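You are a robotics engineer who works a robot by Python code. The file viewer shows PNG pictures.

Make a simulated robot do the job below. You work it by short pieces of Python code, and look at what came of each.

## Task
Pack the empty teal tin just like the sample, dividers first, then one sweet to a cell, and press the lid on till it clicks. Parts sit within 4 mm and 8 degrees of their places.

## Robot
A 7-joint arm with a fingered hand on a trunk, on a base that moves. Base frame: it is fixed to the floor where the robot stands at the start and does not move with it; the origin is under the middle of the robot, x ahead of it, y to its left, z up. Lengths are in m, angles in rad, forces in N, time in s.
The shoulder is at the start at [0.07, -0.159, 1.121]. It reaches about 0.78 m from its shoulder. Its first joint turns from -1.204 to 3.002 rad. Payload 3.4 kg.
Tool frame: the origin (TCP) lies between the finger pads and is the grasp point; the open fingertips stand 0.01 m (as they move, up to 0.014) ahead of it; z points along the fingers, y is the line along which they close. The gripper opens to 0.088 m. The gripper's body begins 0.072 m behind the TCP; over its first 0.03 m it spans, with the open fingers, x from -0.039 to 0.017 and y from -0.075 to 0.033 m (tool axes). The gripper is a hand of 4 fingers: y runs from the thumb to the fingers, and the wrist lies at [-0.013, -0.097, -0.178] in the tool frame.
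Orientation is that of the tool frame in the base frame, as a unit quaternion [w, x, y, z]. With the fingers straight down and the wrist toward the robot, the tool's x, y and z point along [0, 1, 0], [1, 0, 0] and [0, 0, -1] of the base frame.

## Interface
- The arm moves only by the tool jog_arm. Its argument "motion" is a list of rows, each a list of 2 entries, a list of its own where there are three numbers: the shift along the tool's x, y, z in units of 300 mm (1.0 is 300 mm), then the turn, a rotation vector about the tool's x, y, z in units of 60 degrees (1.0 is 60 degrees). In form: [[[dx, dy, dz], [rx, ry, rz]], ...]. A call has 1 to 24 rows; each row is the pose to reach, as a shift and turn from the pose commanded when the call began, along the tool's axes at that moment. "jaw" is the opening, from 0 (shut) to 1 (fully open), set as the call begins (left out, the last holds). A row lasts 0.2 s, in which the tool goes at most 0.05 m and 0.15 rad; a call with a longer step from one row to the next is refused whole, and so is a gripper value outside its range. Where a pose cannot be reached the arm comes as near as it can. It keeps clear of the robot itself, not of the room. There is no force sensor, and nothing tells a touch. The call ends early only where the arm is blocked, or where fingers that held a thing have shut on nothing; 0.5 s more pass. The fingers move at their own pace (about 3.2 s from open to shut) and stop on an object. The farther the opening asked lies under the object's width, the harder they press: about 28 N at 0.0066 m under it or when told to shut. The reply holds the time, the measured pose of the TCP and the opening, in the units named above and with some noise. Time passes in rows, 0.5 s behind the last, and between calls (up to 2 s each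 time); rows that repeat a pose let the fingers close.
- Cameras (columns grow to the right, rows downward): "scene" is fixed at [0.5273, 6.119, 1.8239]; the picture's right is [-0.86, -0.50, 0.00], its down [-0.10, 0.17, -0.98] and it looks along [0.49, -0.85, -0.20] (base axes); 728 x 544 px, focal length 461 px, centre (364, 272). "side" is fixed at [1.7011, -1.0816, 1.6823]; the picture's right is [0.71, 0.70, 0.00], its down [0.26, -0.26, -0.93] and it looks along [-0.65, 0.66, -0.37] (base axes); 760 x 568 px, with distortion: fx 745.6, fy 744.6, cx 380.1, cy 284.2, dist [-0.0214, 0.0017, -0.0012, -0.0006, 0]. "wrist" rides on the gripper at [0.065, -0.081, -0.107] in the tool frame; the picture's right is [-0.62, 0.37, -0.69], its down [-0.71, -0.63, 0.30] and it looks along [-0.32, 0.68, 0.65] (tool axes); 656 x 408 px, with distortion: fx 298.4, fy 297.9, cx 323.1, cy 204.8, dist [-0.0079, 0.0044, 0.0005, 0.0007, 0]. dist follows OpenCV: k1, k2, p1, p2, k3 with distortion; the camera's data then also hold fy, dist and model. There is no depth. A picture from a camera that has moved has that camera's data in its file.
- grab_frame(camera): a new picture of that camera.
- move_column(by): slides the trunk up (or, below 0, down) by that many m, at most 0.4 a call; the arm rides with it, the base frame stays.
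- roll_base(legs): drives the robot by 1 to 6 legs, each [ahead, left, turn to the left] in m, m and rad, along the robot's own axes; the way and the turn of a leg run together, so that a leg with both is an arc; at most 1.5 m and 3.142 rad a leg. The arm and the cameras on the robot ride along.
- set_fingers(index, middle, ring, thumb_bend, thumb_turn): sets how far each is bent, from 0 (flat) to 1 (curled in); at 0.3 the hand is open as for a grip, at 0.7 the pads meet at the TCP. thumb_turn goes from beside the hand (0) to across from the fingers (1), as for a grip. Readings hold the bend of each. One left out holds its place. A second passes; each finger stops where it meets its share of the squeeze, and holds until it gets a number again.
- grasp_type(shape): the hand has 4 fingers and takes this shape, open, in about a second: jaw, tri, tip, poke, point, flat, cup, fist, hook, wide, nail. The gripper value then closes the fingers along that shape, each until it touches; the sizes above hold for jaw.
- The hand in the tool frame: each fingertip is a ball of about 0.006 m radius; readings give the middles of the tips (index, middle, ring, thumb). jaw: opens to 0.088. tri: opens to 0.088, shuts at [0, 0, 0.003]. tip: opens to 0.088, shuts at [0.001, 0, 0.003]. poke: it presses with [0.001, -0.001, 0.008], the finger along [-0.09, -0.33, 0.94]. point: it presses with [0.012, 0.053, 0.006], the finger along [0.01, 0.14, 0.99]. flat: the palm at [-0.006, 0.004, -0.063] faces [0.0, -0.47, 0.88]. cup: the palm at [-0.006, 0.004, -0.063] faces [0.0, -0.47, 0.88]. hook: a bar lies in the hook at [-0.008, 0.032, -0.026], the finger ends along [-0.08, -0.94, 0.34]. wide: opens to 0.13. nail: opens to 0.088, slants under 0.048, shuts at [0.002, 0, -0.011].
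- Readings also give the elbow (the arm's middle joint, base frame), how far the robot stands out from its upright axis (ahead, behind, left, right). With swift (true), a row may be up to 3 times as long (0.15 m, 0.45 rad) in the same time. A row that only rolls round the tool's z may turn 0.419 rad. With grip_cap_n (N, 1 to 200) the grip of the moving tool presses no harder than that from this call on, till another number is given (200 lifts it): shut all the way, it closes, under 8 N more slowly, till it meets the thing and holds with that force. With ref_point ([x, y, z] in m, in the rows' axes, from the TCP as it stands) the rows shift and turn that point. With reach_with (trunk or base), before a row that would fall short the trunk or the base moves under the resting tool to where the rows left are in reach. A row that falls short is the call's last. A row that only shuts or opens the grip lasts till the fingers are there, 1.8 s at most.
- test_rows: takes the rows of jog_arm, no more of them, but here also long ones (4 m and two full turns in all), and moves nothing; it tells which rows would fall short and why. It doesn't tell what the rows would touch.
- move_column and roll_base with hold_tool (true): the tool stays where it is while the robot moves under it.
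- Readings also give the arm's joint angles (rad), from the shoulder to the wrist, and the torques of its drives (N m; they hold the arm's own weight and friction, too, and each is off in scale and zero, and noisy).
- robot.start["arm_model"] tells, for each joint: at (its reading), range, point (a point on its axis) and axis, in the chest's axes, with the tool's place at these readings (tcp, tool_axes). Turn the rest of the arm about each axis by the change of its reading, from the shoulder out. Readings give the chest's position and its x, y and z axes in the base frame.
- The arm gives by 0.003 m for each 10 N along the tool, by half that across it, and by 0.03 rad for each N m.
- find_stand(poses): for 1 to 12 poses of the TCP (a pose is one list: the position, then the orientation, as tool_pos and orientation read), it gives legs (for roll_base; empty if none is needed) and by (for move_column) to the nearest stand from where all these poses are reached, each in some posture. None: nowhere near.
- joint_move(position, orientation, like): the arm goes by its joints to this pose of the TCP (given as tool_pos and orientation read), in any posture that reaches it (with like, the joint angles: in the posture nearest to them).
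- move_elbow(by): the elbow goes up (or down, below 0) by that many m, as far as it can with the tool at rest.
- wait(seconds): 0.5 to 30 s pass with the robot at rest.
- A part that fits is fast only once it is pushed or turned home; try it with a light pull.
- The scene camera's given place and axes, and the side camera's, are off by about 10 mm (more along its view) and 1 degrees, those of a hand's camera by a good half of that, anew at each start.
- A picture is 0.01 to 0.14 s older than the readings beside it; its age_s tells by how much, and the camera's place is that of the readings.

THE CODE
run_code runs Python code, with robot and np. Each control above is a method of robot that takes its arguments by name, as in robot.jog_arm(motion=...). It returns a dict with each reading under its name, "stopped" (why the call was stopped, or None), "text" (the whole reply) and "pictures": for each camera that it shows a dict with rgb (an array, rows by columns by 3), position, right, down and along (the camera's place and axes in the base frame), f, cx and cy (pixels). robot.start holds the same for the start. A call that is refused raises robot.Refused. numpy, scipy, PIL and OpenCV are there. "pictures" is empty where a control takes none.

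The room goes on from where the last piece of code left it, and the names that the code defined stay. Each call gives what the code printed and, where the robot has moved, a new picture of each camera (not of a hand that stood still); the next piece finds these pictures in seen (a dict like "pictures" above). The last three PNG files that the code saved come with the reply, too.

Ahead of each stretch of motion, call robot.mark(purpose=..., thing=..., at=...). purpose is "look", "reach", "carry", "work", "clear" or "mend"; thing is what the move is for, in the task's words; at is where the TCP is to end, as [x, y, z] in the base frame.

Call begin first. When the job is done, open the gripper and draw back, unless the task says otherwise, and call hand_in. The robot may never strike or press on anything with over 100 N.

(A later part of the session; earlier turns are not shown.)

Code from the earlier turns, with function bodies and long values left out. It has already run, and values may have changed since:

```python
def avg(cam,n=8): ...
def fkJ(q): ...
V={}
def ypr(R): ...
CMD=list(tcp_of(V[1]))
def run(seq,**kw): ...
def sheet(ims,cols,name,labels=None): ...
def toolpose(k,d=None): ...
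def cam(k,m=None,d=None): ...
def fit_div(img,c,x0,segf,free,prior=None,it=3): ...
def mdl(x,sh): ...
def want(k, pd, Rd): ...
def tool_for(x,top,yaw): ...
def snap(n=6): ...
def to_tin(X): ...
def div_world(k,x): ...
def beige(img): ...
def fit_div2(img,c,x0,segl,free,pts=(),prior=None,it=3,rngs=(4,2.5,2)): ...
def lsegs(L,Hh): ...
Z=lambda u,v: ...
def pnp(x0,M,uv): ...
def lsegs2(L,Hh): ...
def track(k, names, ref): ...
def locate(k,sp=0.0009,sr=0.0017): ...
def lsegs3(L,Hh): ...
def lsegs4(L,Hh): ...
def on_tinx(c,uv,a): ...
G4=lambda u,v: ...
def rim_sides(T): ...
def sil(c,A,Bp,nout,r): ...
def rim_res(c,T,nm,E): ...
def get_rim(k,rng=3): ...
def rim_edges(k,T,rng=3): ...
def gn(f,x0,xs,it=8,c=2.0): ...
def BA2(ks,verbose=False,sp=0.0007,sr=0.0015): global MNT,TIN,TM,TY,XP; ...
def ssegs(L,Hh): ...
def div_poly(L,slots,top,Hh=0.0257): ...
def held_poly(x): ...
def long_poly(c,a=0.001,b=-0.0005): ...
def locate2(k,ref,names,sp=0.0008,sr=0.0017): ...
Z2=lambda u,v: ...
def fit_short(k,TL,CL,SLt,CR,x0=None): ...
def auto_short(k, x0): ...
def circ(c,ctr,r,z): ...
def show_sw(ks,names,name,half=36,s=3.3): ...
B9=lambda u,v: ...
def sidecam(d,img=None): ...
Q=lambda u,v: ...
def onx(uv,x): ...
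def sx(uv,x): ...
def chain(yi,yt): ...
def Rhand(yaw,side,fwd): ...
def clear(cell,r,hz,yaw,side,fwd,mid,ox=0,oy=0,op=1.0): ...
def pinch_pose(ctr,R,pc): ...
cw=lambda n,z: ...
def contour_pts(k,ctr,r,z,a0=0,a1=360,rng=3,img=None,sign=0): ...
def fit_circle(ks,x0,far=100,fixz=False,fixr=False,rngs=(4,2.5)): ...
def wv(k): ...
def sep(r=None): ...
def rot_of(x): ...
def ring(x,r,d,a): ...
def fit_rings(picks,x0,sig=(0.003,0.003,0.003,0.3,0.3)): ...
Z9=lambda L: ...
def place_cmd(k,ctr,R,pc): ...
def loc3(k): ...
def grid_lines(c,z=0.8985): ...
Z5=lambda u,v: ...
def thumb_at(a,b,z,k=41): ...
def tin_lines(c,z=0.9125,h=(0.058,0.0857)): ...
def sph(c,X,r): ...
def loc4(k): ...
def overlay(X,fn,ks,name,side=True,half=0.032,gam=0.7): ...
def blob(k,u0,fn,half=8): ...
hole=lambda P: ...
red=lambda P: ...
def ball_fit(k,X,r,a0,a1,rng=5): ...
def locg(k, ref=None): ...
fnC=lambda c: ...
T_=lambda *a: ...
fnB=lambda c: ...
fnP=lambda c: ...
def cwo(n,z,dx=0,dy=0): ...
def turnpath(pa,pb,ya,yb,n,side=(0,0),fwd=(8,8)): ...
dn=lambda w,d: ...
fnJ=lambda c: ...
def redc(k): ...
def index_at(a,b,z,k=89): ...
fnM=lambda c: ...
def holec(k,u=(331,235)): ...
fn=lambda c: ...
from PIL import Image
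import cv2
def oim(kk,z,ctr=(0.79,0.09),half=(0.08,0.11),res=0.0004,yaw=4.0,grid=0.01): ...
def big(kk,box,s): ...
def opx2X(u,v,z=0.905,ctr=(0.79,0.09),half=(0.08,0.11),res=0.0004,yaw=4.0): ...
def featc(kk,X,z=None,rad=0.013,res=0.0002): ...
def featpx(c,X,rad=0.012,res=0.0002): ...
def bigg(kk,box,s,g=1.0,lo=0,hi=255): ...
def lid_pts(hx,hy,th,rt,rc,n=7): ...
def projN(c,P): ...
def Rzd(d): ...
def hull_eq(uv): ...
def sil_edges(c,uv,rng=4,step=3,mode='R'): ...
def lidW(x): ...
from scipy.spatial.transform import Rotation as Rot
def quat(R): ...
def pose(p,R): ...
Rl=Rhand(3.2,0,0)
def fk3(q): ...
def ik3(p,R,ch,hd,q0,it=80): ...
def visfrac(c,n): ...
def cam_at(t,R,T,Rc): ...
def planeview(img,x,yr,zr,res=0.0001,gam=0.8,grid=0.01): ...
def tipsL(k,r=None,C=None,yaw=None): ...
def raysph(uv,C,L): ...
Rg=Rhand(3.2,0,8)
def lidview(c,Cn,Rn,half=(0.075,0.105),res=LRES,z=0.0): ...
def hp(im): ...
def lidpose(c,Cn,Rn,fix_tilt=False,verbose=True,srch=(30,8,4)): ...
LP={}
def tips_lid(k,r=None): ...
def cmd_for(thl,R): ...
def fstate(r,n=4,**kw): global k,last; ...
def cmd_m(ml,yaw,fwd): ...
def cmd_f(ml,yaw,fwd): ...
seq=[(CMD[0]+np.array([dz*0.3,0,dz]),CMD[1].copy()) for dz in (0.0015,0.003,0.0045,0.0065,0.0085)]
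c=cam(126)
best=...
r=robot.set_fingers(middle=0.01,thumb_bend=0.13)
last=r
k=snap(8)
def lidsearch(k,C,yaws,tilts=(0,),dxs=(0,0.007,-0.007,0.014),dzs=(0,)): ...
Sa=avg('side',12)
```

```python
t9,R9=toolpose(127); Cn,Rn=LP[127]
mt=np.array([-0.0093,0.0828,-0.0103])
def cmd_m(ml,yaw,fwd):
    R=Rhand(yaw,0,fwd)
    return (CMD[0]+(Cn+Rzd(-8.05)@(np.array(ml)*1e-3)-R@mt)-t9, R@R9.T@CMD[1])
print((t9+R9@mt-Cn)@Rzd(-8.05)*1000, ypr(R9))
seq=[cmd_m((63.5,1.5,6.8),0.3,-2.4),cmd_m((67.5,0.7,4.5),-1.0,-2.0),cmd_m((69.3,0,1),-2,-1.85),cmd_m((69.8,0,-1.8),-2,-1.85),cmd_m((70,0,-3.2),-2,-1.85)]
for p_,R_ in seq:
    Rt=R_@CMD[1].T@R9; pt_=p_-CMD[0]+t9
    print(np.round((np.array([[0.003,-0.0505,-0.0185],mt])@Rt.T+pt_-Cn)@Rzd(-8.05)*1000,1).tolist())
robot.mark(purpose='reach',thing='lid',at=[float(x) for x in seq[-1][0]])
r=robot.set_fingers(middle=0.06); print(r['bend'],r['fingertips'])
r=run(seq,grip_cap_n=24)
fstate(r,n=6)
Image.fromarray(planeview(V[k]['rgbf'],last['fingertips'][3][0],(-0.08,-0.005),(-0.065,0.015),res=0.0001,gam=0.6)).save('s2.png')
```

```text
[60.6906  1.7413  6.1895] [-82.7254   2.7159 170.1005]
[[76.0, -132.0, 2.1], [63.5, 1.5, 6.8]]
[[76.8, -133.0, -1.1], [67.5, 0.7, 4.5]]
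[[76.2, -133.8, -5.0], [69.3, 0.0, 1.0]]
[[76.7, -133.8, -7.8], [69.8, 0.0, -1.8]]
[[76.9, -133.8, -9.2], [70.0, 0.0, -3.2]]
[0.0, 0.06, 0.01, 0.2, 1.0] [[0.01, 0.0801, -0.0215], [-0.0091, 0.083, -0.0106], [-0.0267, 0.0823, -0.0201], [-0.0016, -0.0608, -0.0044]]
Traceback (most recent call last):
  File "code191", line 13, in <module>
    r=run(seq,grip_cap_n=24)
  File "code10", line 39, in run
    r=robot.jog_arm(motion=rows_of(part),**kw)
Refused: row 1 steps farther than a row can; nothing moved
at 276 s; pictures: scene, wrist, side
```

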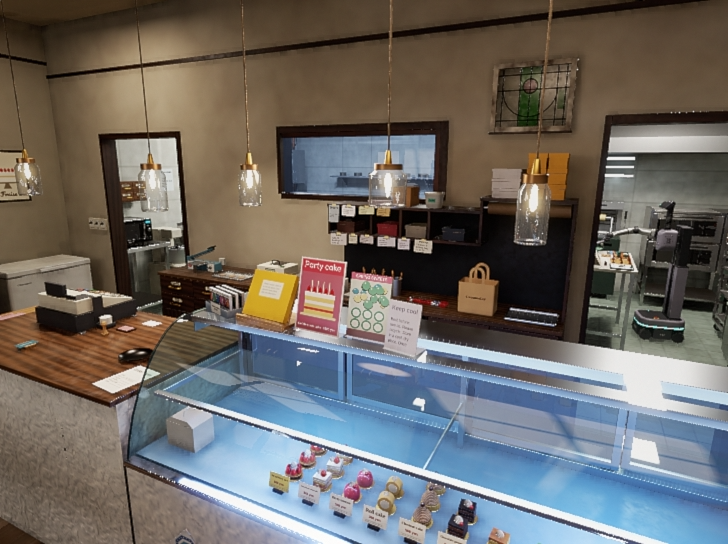

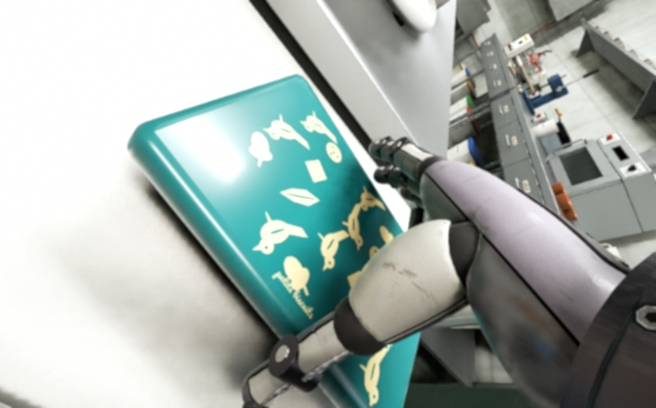

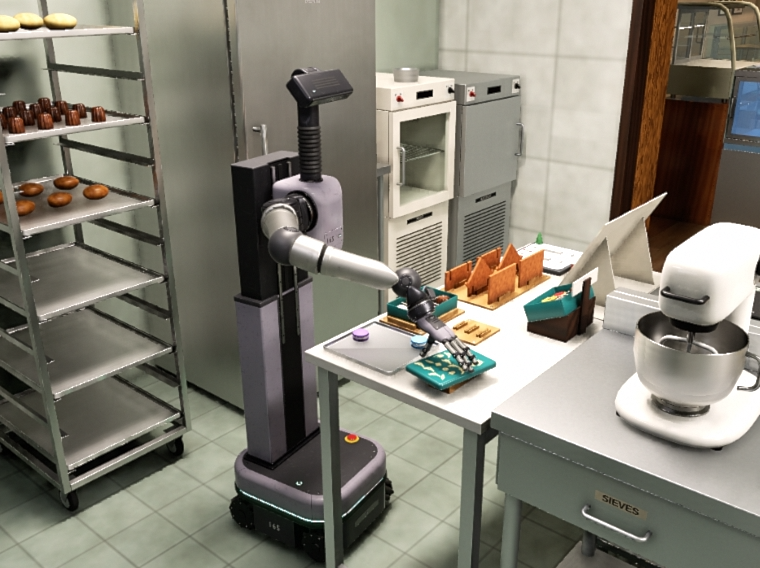

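```python
R0=np.array([[0.,1,0],[1,0,0],[0,0,-1]])
assert np.allclose(Rhand(3.2,0,0),Rl) and np.allclose(Rhand(3.2,0,8),Rg)
def guard(seq,dmax,amax):
    for p_,R_ in seq:
        assert np.linalg.norm(p_-CMD[0])<dmax and np.degrees(np.linalg.norm(Rot.from_matrix(R_@CMD[1].T).as_rotvec()))<amax
print(ypr(R9),ypr(CMD[1]),CMD[0],t9)
seq=[cmd_m((63.5,1.5,6.8),0.3,-2.4),cmd_m((67.5,0.7,4.5),-1.0,-2.0),cmd_m((69.3,0,1),-2.5,-1.85),cmd_m((69.8,0,-1.8),-2.7,-1.85),cmd_m((70,0,-3.2),-2.7,-1.85)]
for p_,R_ in seq:
    Rt=R_@CMD[1].T@R9; pt_=p_-CMD[0]+t9
    print(np.round((np.array([[0.0,-0.0505,-0.0185],mt])@Rt.T+pt_-Cn)@Rzd(-8.05)*1000,1).tolist())
```

```text
[ 1.1863 -2.5487  0.1097] [ 1.106  -2.4171  0.1376] [0.7564 0.1024 0.8953] [0.7514 0.1047 0.8968]
[[-70.0, -8.7, 9.4], [63.5, 1.5, 6.8]]
[[-66.1, -6.5, 8.0], [67.5, 0.7, 4.5]]
[[-64.5, -3.7, 4.9], [69.3, 0.0, 1.0]]
[[-64.0, -3.2, 2.1], [69.8, 0.0, -1.8]]
[[-63.8, -3.2, 0.7], [70.0, 0.0, -3.2]]
at 276 s; pictures: none, as the robot has not moved
```

```python
seq=[cmd_m((63.5,1.7,6.8),0.3,-2.4),cmd_m((66.2,1.5,4.5),-1.3,-2.0),cmd_m((67,1.3,1),-2.8,-1.85),cmd_m((67,1.3,-1.8),-3,-1.85),cmd_m((67,1.3,-3.6),-3,-1.85)]
guard(seq,0.02,6)
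robot.mark(purpose='reach',thing='lid',at=[float(x) for x in seq[-1][0]])
r=run(seq,grip_cap_n=24)
fstate(r,n=6)
Image.fromarray(planeview(V[k]['rgbf'],last['fingertips'][3][0],(-0.08,-0.005),(-0.065,0.015),res=0.0001,gam=0.6)).save('s2.png')
```

```text
stopped None | act [0.7599 0.1081 0.8885] [-3.01 -1.87 -0.06] | act-cmd mm [-3.3  1.1  2.1] | w 0.1297 bend [0.0, 0.06, 0.01, 0.14, 1.0]
  q [1.684, 0.883, 1.204, 1.281, 1.196, 0.819, -2.251] tau [11.72, -1.34, 4.93, -2.15, -0.21, -0.07, -0.03] chest [0.0666, 0.2649, 1.1168] 
  tips [[0.01, 0.0801, -0.0215], [-0.0096, 0.083, -0.0121], [-0.0267, 0.0823, -0.0201], [-0.0074, -0.0622, -0.0043]]
[0.0, 0.06, 0.01, 0.14, 1.0] [[0.01, 0.0801, -0.0215], [-0.0096, 0.083, -0.0121], [-0.0267, 0.0823, -0.0201], [-0.0074, -0.0622, -0.0043]] [11.72, -1.34, 4.93, -2.15, -0.21, -0.07, -0.03]
view 128
lid n 14 rms 0.05 C [0.7755 0.1016 0.9036] yaw -6.78 far-up 0.10 left-up 0.21
[[62.3, 19.9, 8.9], [66.7, 0.5, -0.4], [66.9, -16.6, 7.6], [-78.0, -6.9, -12.6]]
at 277 s; pictures: scene, wrist, side, s2.png
```

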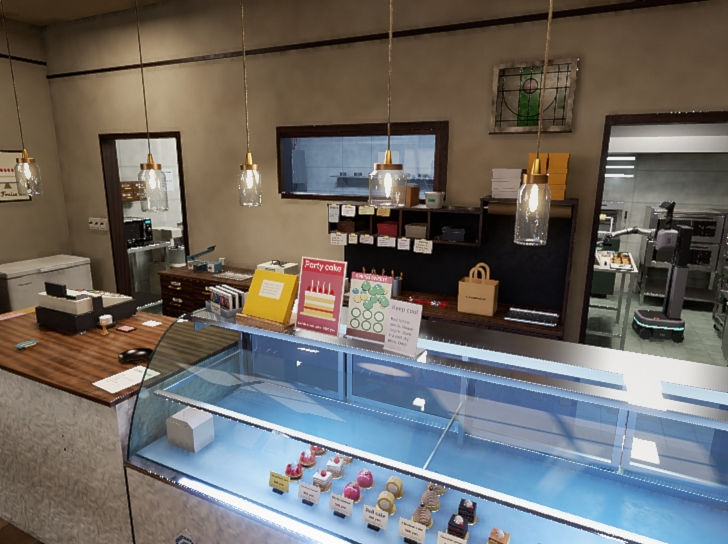

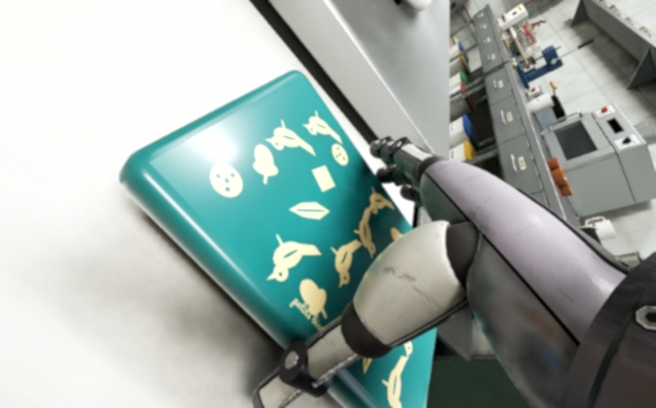

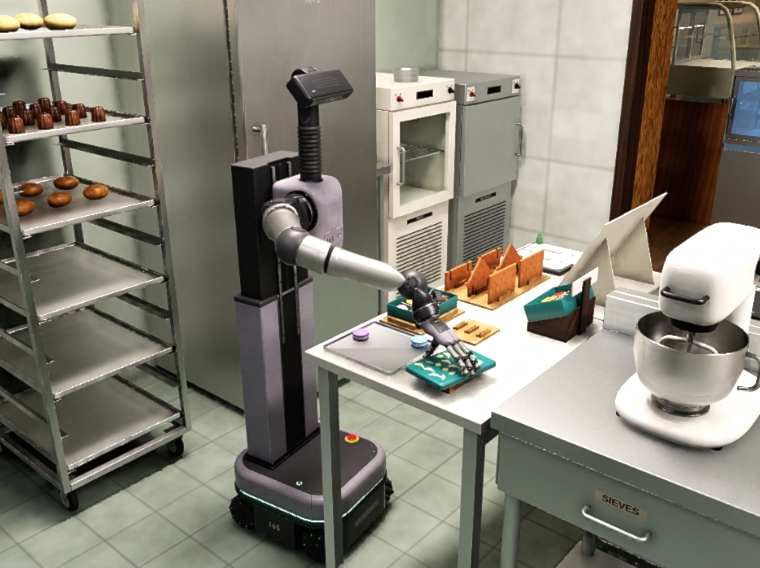

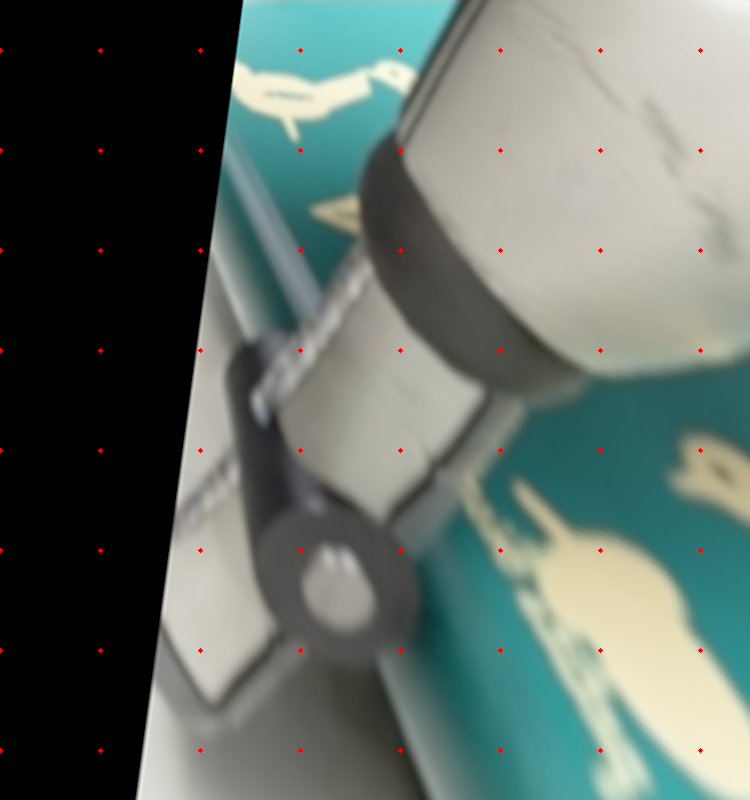

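```python
piv=np.array([-0.004,-0.044,-0.015])
Rn_=CMD[1]@Rot.from_rotvec([np.radians(1.2),0,0]).as_matrix()
pn=CMD[0]+CMD[1]@piv-Rn_@piv
guard([(pn,Rn_)],0.005,2)
r=run([(pn,Rn_)]); fstate(r,n=4)
fstate(robot.set_fingers(middle=0.22,thumb_bend=0.42),n=6)
print(toolpose(k)[0]-CMD[0]-[0,0,LP[k][0][2]-0.905])
def pics():
    Image.fromarray(planeview(V[k]['rgbf'],last['fingertips'][3][0],(-0.08,-0.005),(-0.065,0.015),res=0.0001,gam=0.6)).save('s2.png')
    Sa=avg('side',10)
    Image.fromarray(np.clip(Sa['rgbf'],0,255).astype(np.uint8)).crop((395,290,515,400)).resize((1200,1100),Image.BICUBIC).save('s.png')
pics()
```

```text
stopped None | act [0.7595 0.108  0.8896] [-3.01 -0.93 -0.2 ] | act-cmd mm [-3.4  0.9  4.1] | w 0.1278 bend [0.0, 0.05, 0.01, 0.14, 1.0]
  q [1.684, 0.873, 1.206, 1.267, 1.22, 0.833, -2.272] tau [11.34, -1.28, 4.83, -2.05, -0.11, -0.15, -0.05] chest [0.0665, 0.2664, 1.1178] 
  tips [[0.01, 0.0801, -0.0215], [-0.0094, 0.0842, -0.0124], [-0.0267, 0.0823, -0.0201], [-0.0184, -0.0594, -0.0068]]
[0.0, 0.05, 0.01, 0.14, 1.0] [[0.01, 0.0801, -0.0215], [-0.0094, 0.0842, -0.0124], [-0.0267, 0.0823, -0.0201], [-0.0184, -0.0594, -0.0068]] [11.34, -1.28, 4.83, -2.05, -0.11, -0.15, -0.05]
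view 129
lid n 14 rms 0.048 C [0.7763 0.098  0.9051] yaw -3.31 far-up 0.06 left-up 0.16
[[62.3, 19.5, 7.2], [66.6, 0.1, -1.8], [64.7, -17.2, 6.0], [-76.8, -9.7, -9.5]]
[0.0, 0.08, 0.01, 0.17, 1.0] [[0.01, 0.0801, -0.0215], [-0.0091, 0.0816, -0.009], [-0.0267, 0.0823, -0.0201], [-0.0183, -0.0583, -0.0068]] [10.28, -1.53, 3.84, -1.03, 0.19, 0.23, 0.04]
view 130
lid n 14 rms 0.054 C [0.7737 0.0988 0.9053] yaw -3.61 far-up 0.02 left-up 0.18
[[64.7, 19.4, 9.2], [66.6, 0.3, -3.2], [67.2, -17.3, 8.0], [-73.1, -10.2, -8.0]]
[-0.0035  0.0012  0.0057]
at 279 s; pictures: scene, wrist, side, s2.png, s.png
```

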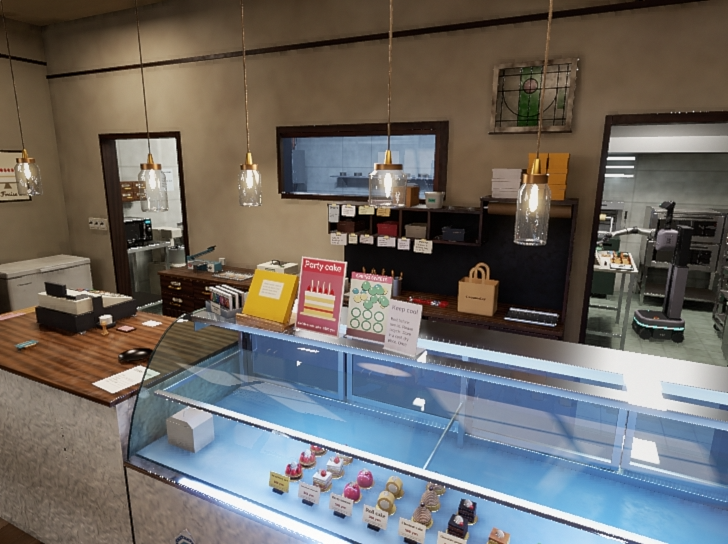

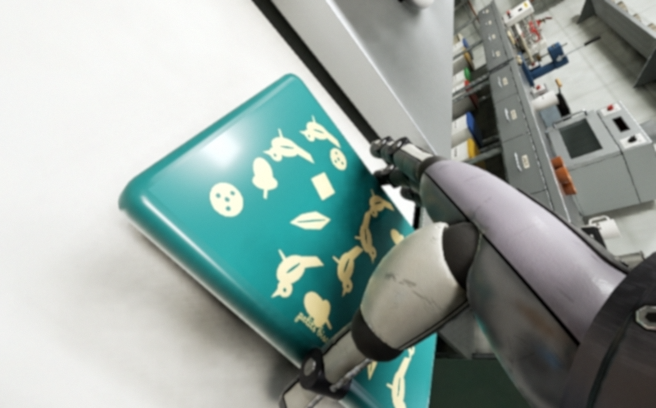

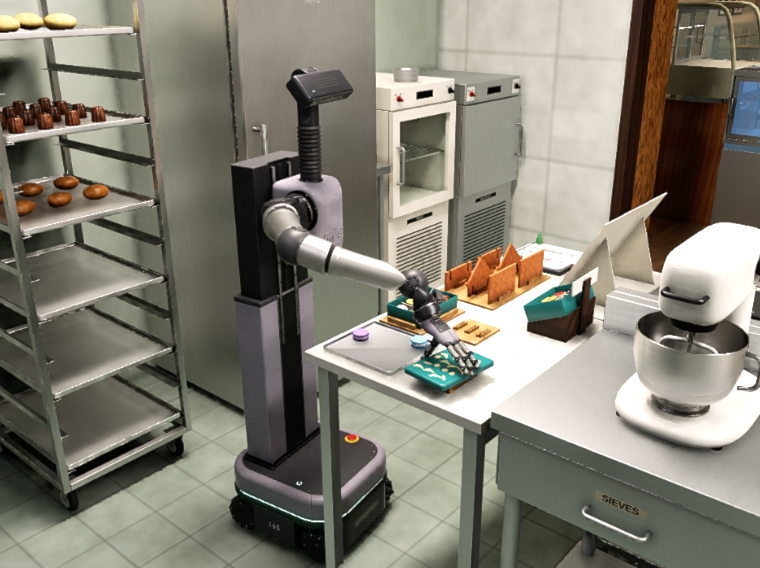

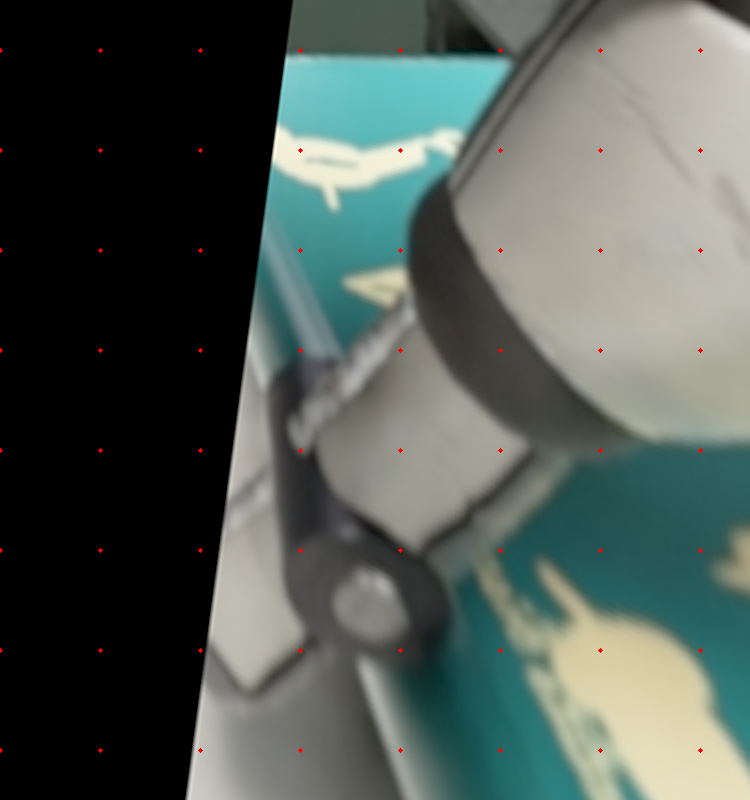

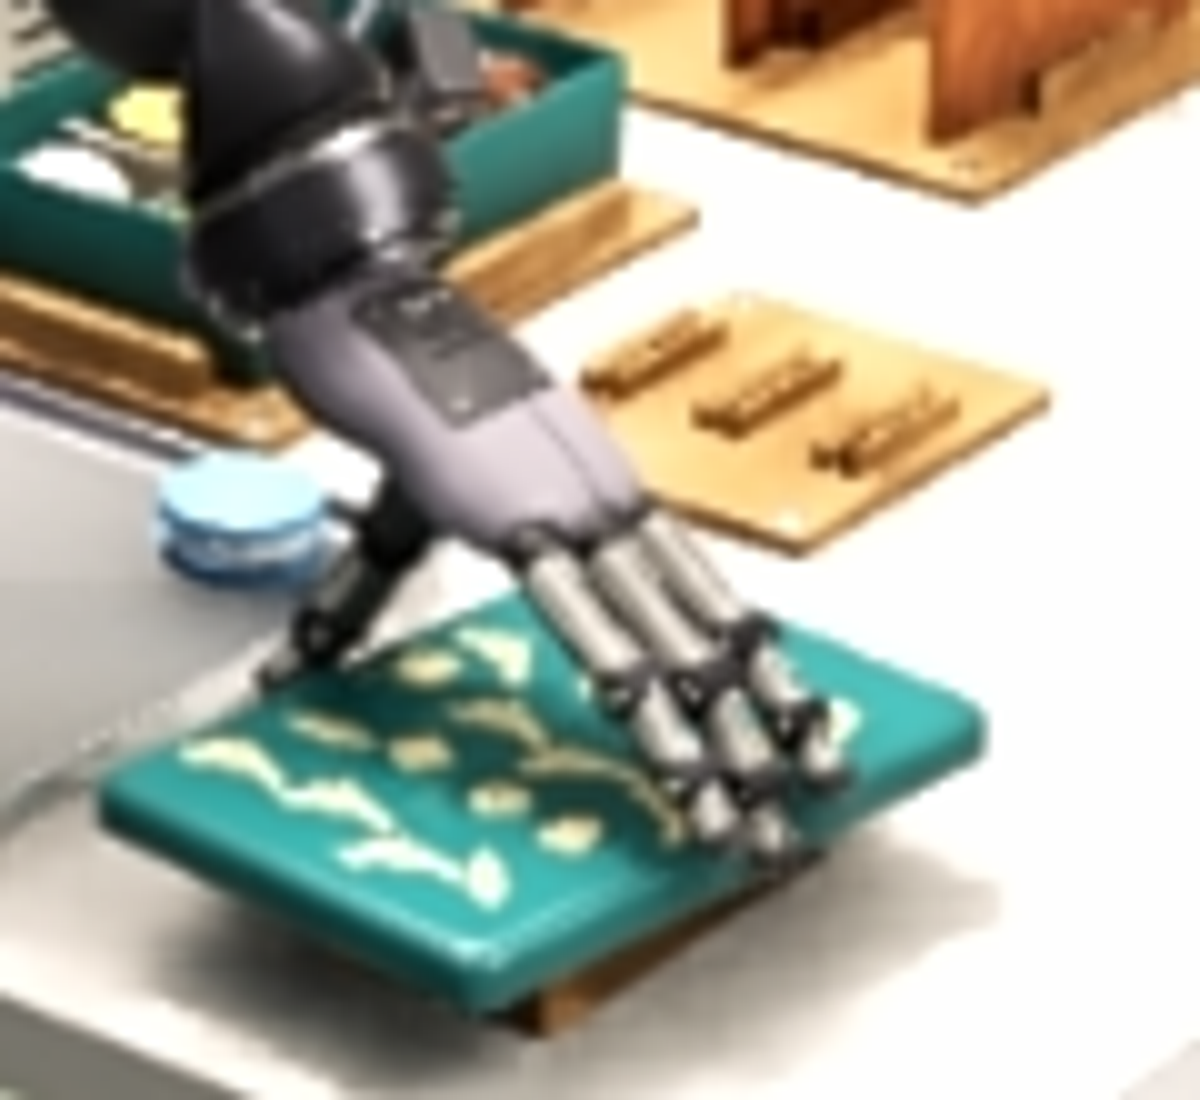

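```python
r=robot.set_fingers(middle=0.22,thumb_bend=0.55,thumb_turn=0.98); last=r
print(r['bend'],r['fingertips'],r['joint torques'])
k=snap(6); LP[k]=lidsearch(k,LP[130][0],(-4,-8,-12),tilts=(0,6,-6,12),dxs=(0,0.005,-0.005)); print(tips_lid(k).tolist())
print(toolpose(k)[0]-CMD[0]-[0,0,LP[k][0][2]-0.905])
pics()
```

```text
[0.0, 0.09, 0.01, 0.2, 1.0] [[0.01, 0.0801, -0.0215], [-0.0081, 0.079, -0.0074], [-0.0267, 0.0823, -0.0201], [-0.0062, -0.0583, -0.0025]] [9.24, -2.1, 3.55, -0.56, 0.43, 0.04, 0.09]
view 131
lid n 14 rms 0.06 C [0.7724 0.1024 0.9049] yaw -7.43 far-up -0.03 left-up 0.20
[[64.6, 19.2, 10.5], [65.2, 1.0, -3.6], [69.7, -17.2, 9.3], [-71.7, -7.7, -11.1]]
[-0.004   0.0001  0.0069]
at 280 s; pictures: scene, wrist, side, s2.png, s.png
```

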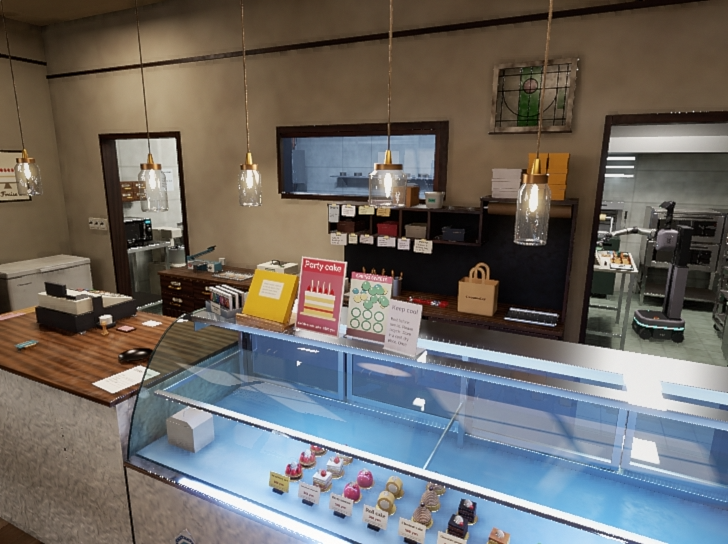

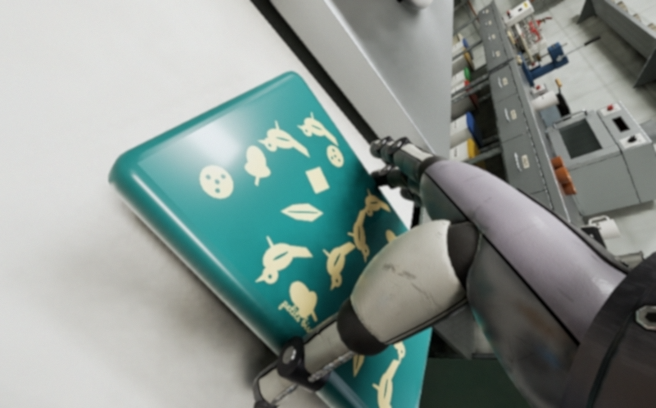

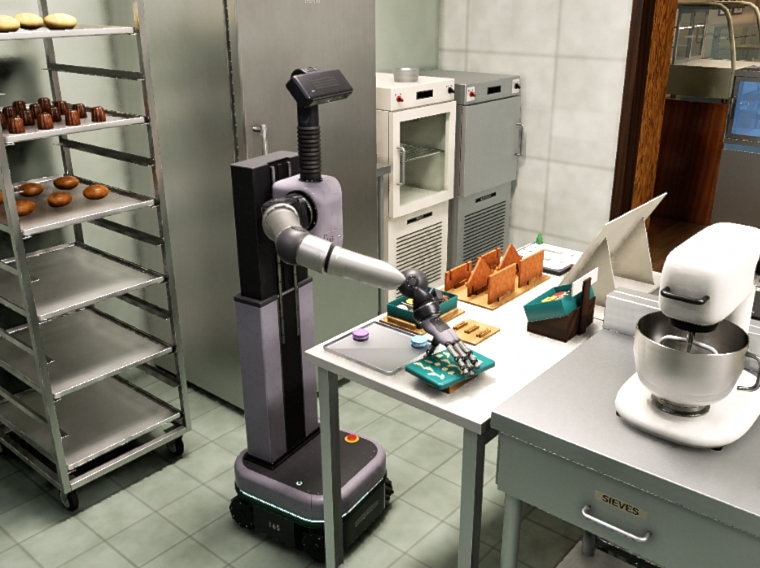

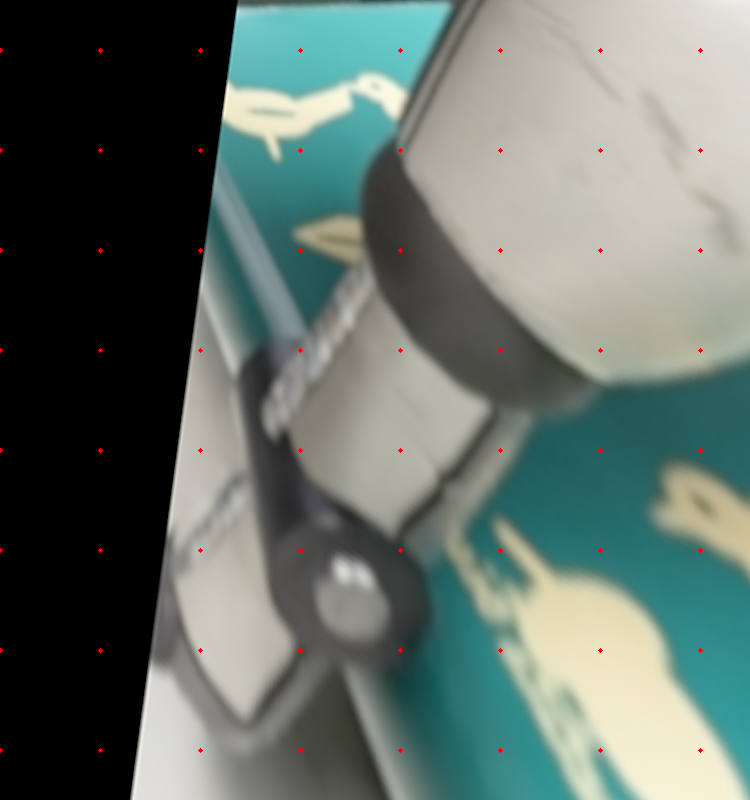

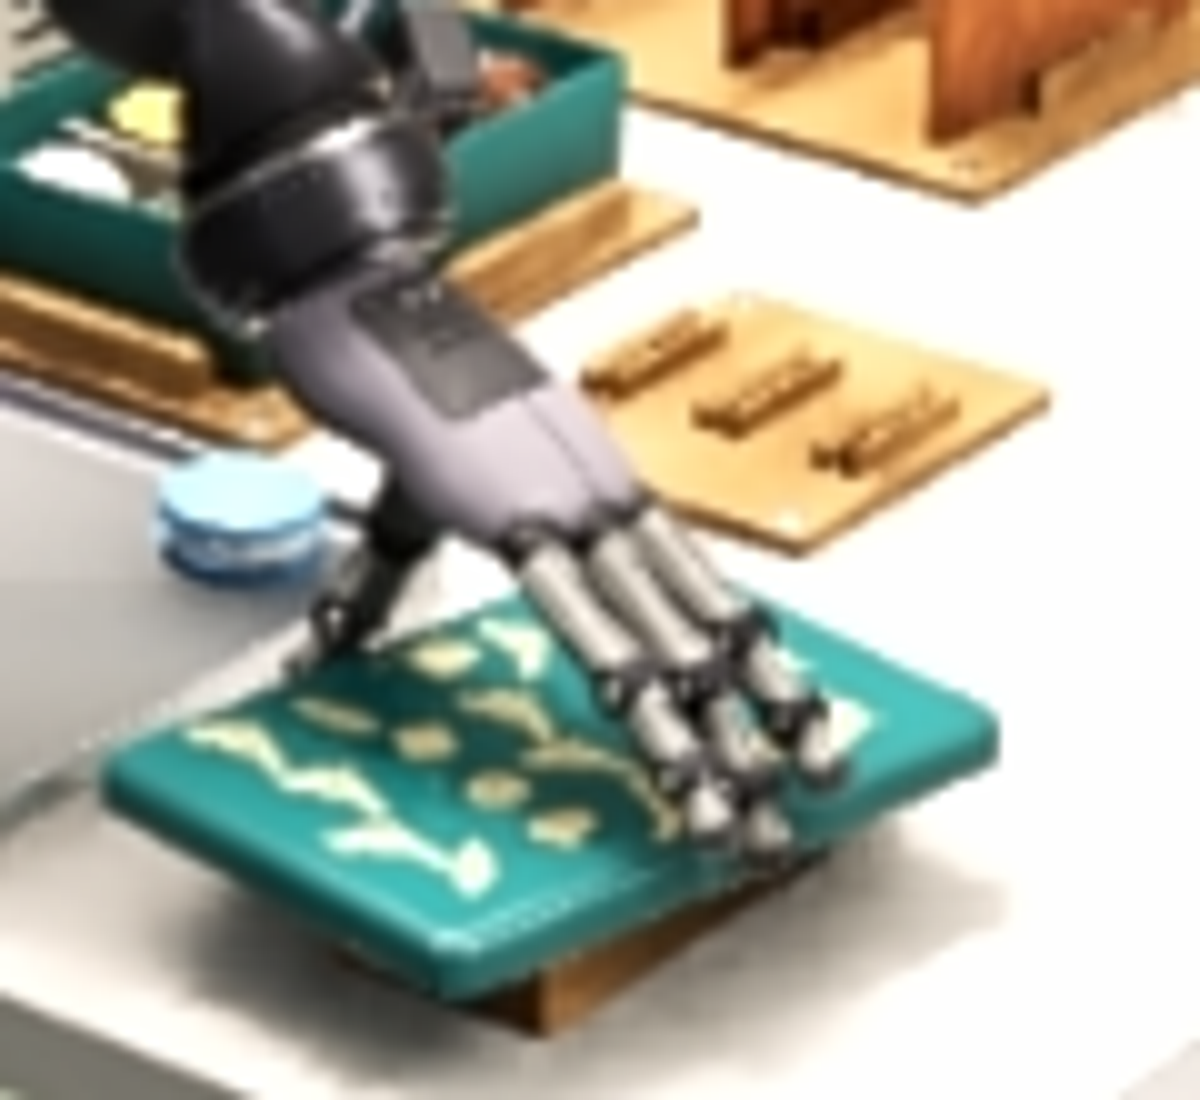

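```python
robot.mark(purpose='carry',thing='lid',at=[0.48,0.33,0.902])
seq=[(CMD[0]+np.array([0,0,dz]),CMD[1].copy()) for dz in (0.001,0.002,0.003,0.004)]
r=run(seq)
k=snap(6); LP[k]=lidsearch(k,LP[131][0],(-8,-4,-12),tilts=(0,6,-6,12),dxs=(0,0.005,-0.005)); print(tips_lid(k).tolist())
print(toolpose(k)[0]-CMD[0]-[0,0,LP[k][0][2]-0.905])
pics()
```

```text
stopped None | act [0.7595 0.1072 0.8936] [-2.96 -0.92 -0.12] | act-cmd mm [-3.4  0.1  4.1] | w 0.1272 bend [0.0, 0.09, 0.01, 0.19, 1.0]
  q [1.693, 0.874, 1.208, 1.265, 1.227, 0.838, -2.281] tau [11.54, -1.76, 4.55, -0.78, 0.24, -0.1, 0.02] chest [0.0662, 0.2657, 1.1169] 
  tips [[0.01, 0.0801, -0.0215], [-0.0072, 0.079, -0.0085], [-0.0267, 0.0823, -0.0201], [-0.005, -0.0587, -0.0025]]
view 132
lid n 13 rms 0.067 C [0.7729 0.1033 0.9049] yaw -7.43 far-up -0.04 left-up 0.18
[[65.0, 18.3, 11.5], [65.4, 1.1, -1.5], [70.1, -18.1, 10.3], [-71.9, -7.5, -9.8]]
[-0.0034  0.0001  0.0042]
at 281 s; pictures: scene, wrist, side, s2.png, s.png
```

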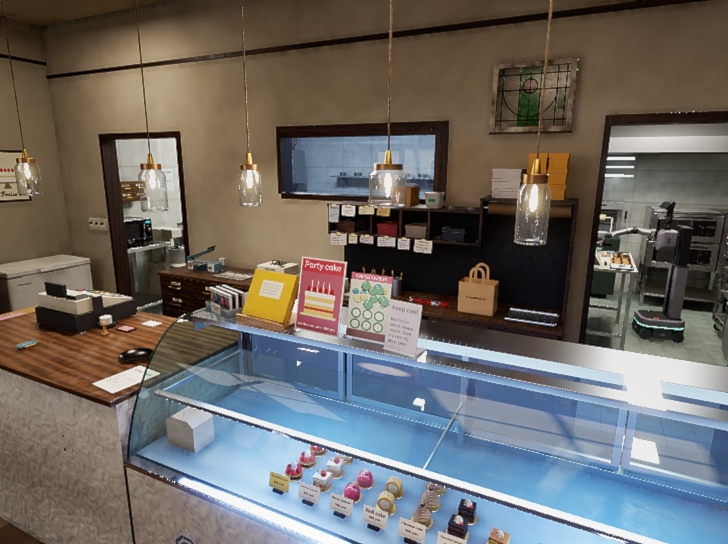

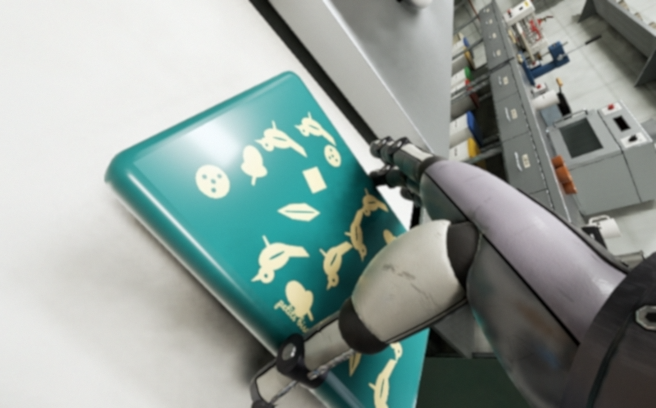

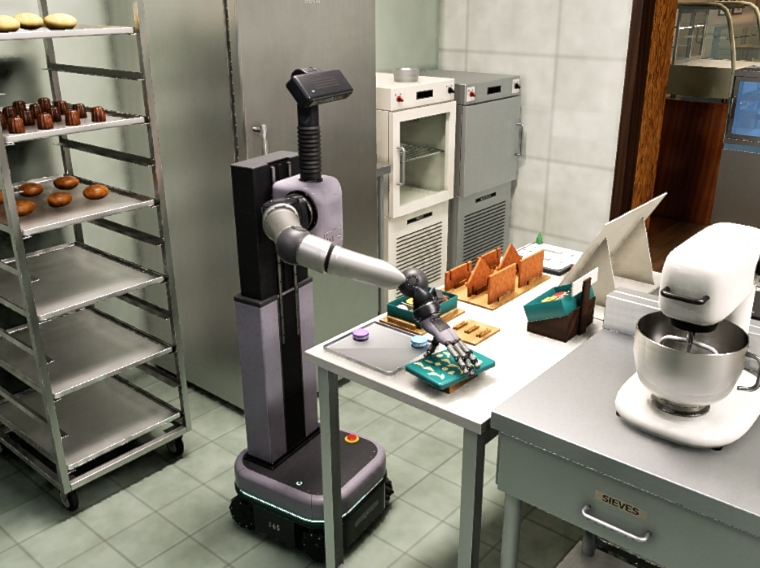

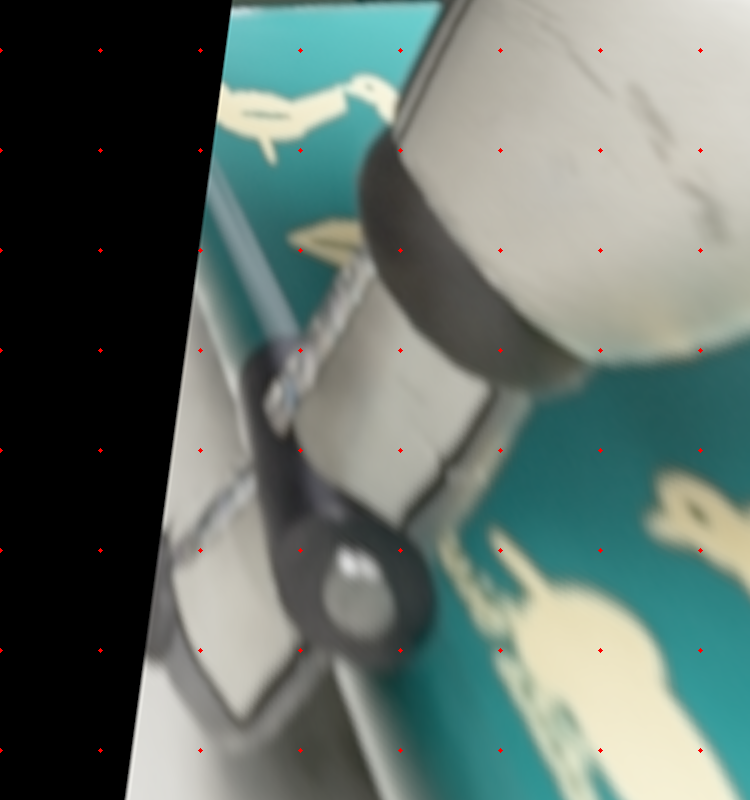

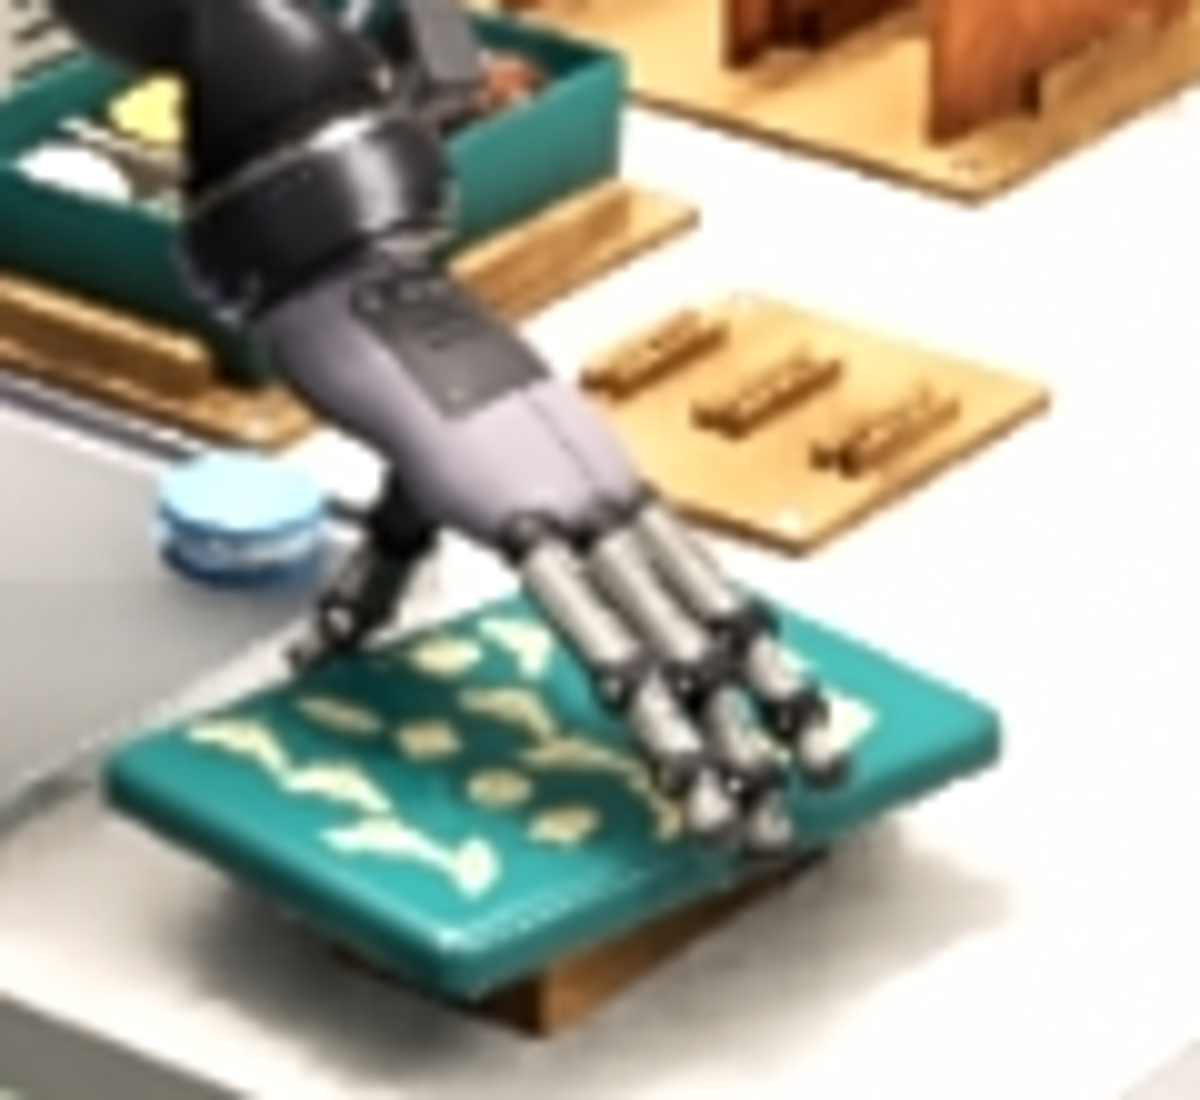

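```python
def lidplane(kk,ylat,xr,zr,res=0.00008,gam=0.55):
    c=cam(kk); Cn,Rn=LP[kk]
    xs=np.arange(xr[0],xr[1],res); zs=np.arange(zr[1],zr[0],-res)
    X,Z=np.meshgrid(xs,zs); P=np.c_[X.ravel(),np.full(X.size,ylat),Z.ravel()]@Rn.T+Cn
    uv=projN(c,P).astype(np.float32)
    o=cv2.remap(c['rgbf'].astype(np.float32),uv[:,0].reshape(X.shape),uv[:,1].reshape(X.shape),cv2.INTER_CUBIC)
    o=np.ascontiguousarray((np.clip(o/255,0,1)**gam*255).astype(np.uint8))
    f=lambda x,z:(int((x-xr[0])/res),int((zr[1]-z)/res))
    cv2.rectangle(o,f(-0.0592,0),f(0.0592,-0.0129),(255,0,0),1)
    return Image.fromarray(o)
ks=(129,130,131,132)
sheet([bigg(kk,(355,150,425,210),9,0.5) for kk in ks],2,'s.png',labels=[str(x) for x in ks])
sheet([lidplane(kk,-0.006,(-0.085,-0.04),(-0.025,0.025)) for kk in (125,130,131,132)],2,'s2.png',labels=['125','130','131','132'])
```

```text
at 281 s; pictures: s.png, s2.png
```

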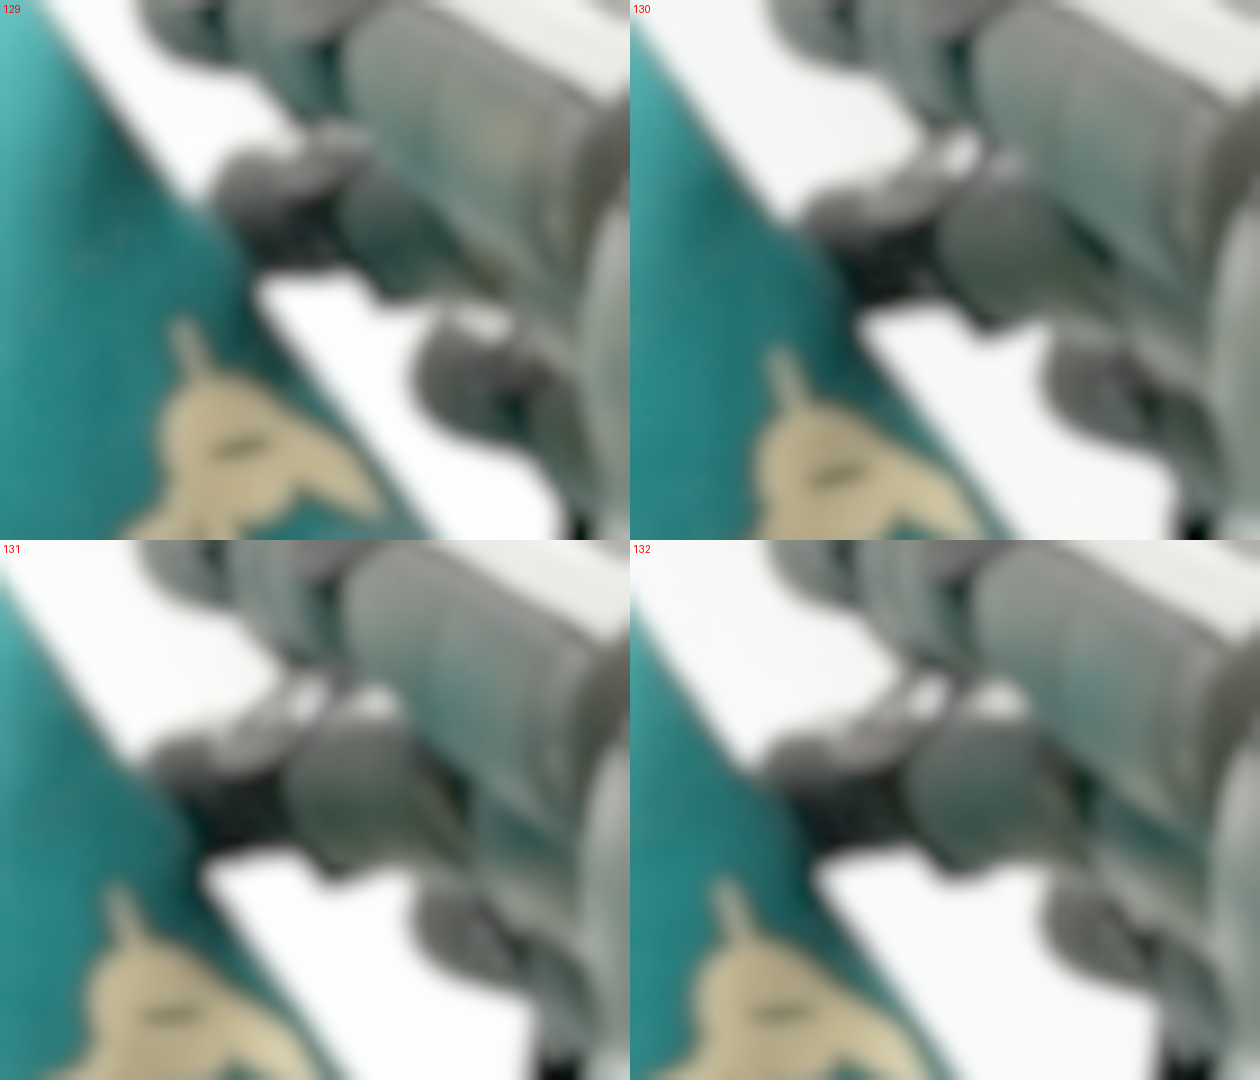

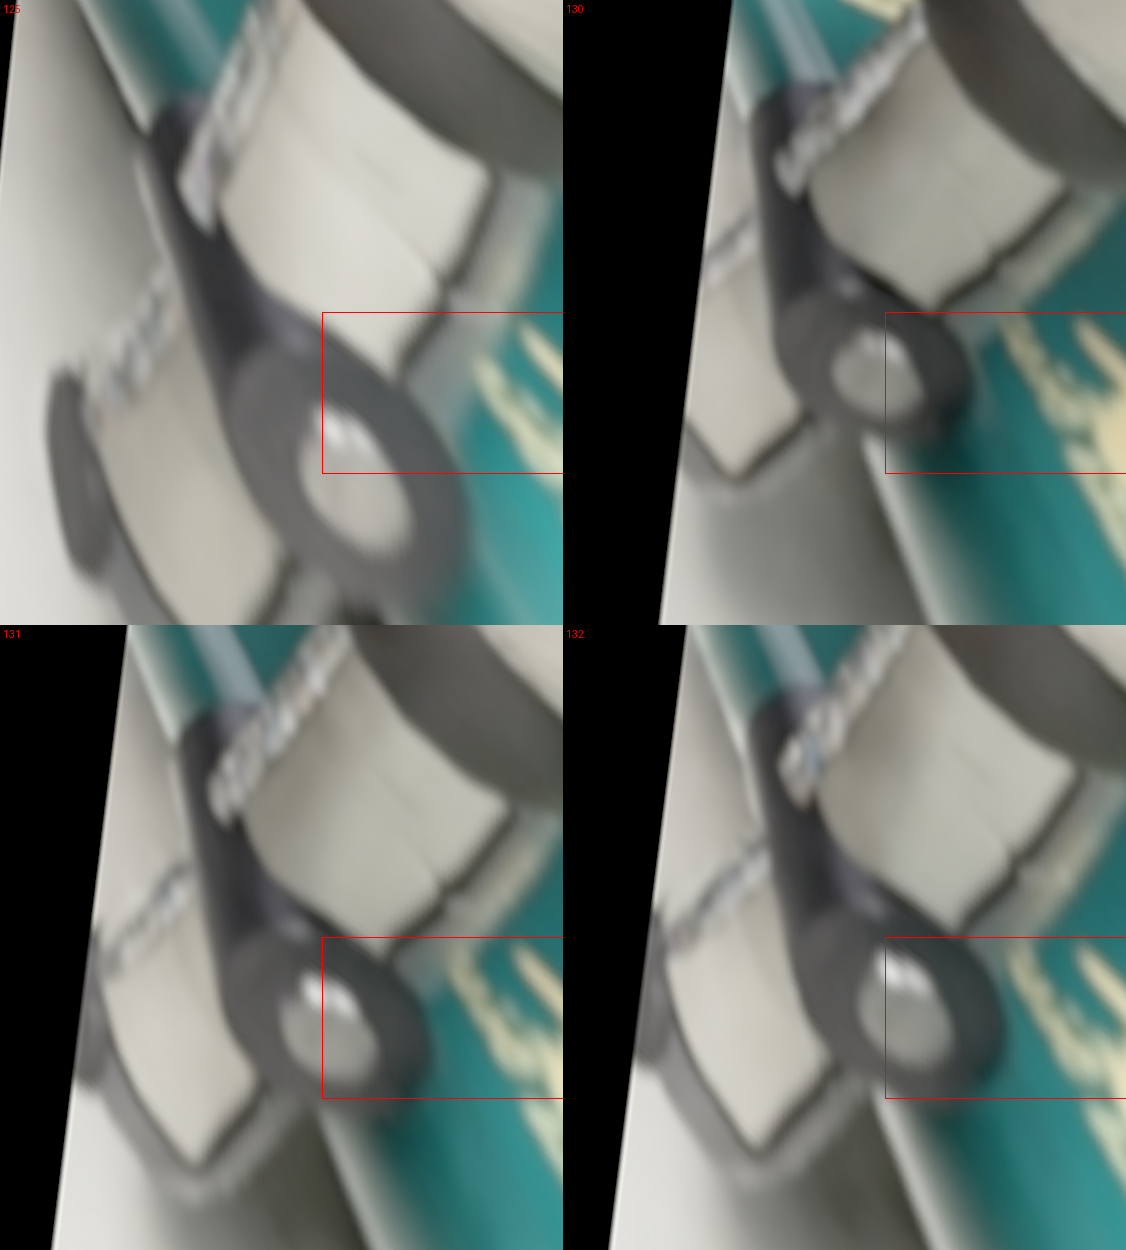

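```python
seq=[(CMD[0]+np.array([0,0,dz]),CMD[1].copy()) for dz in (0.0015,0.0035,0.005)]
r=run(seq)
k=snap(6); LP[k]=lidsearch(k,LP[132][0],(-8,-4,-12),tilts=(0,-4,6,12),dxs=(0,0.005,-0.005)); print(tips_lid(k).tolist())
print(toolpose(k)[0]-CMD[0])
pics()
sheet([lidplane(kk,-0.006,(-0.085,-0.04),(-0.025,0.025)) for kk in (132,k)]+[bigg(kk,(355,150,418,219),9,0.5).resize((563,625)) for kk in (132,k)],2,'s2.png')
```

```text
stopped None | act [0.7599 0.1079 0.8963] [-2.94 -0.72 -0.17] | act-cmd mm [-3.   0.9  1.8] | w 0.1265 bend [0.0, 0.1, 0.01, 0.19, 1.0]
  q [1.698, 0.874, 1.21, 1.267, 1.232, 0.845, -2.285] tau [12.51, -2.0, 5.15, -1.26, 0.07, -0.11, 0.0] chest [0.0658, 0.265, 1.1177] 
  tips [[0.01, 0.0801, -0.0215], [-0.0067, 0.0783, -0.0067], [-0.0267, 0.0823, -0.0201], [-0.0037, -0.0592, -0.003]]
view 133
lid n 13 rms 0.057 C [0.7724 0.1045 0.9056] yaw -7.17 far-up 0.15 left-up 0.13
[[66.1, 17.8, 13.0], [65.6, 0.9, -1.7], [71.0, -18.7, 11.8], [-71.7, -6.3, -6.8]]
[-0.003   0.0009  0.0018]
at 282 s; pictures: scene, wrist, side, s.png, s2.png
```

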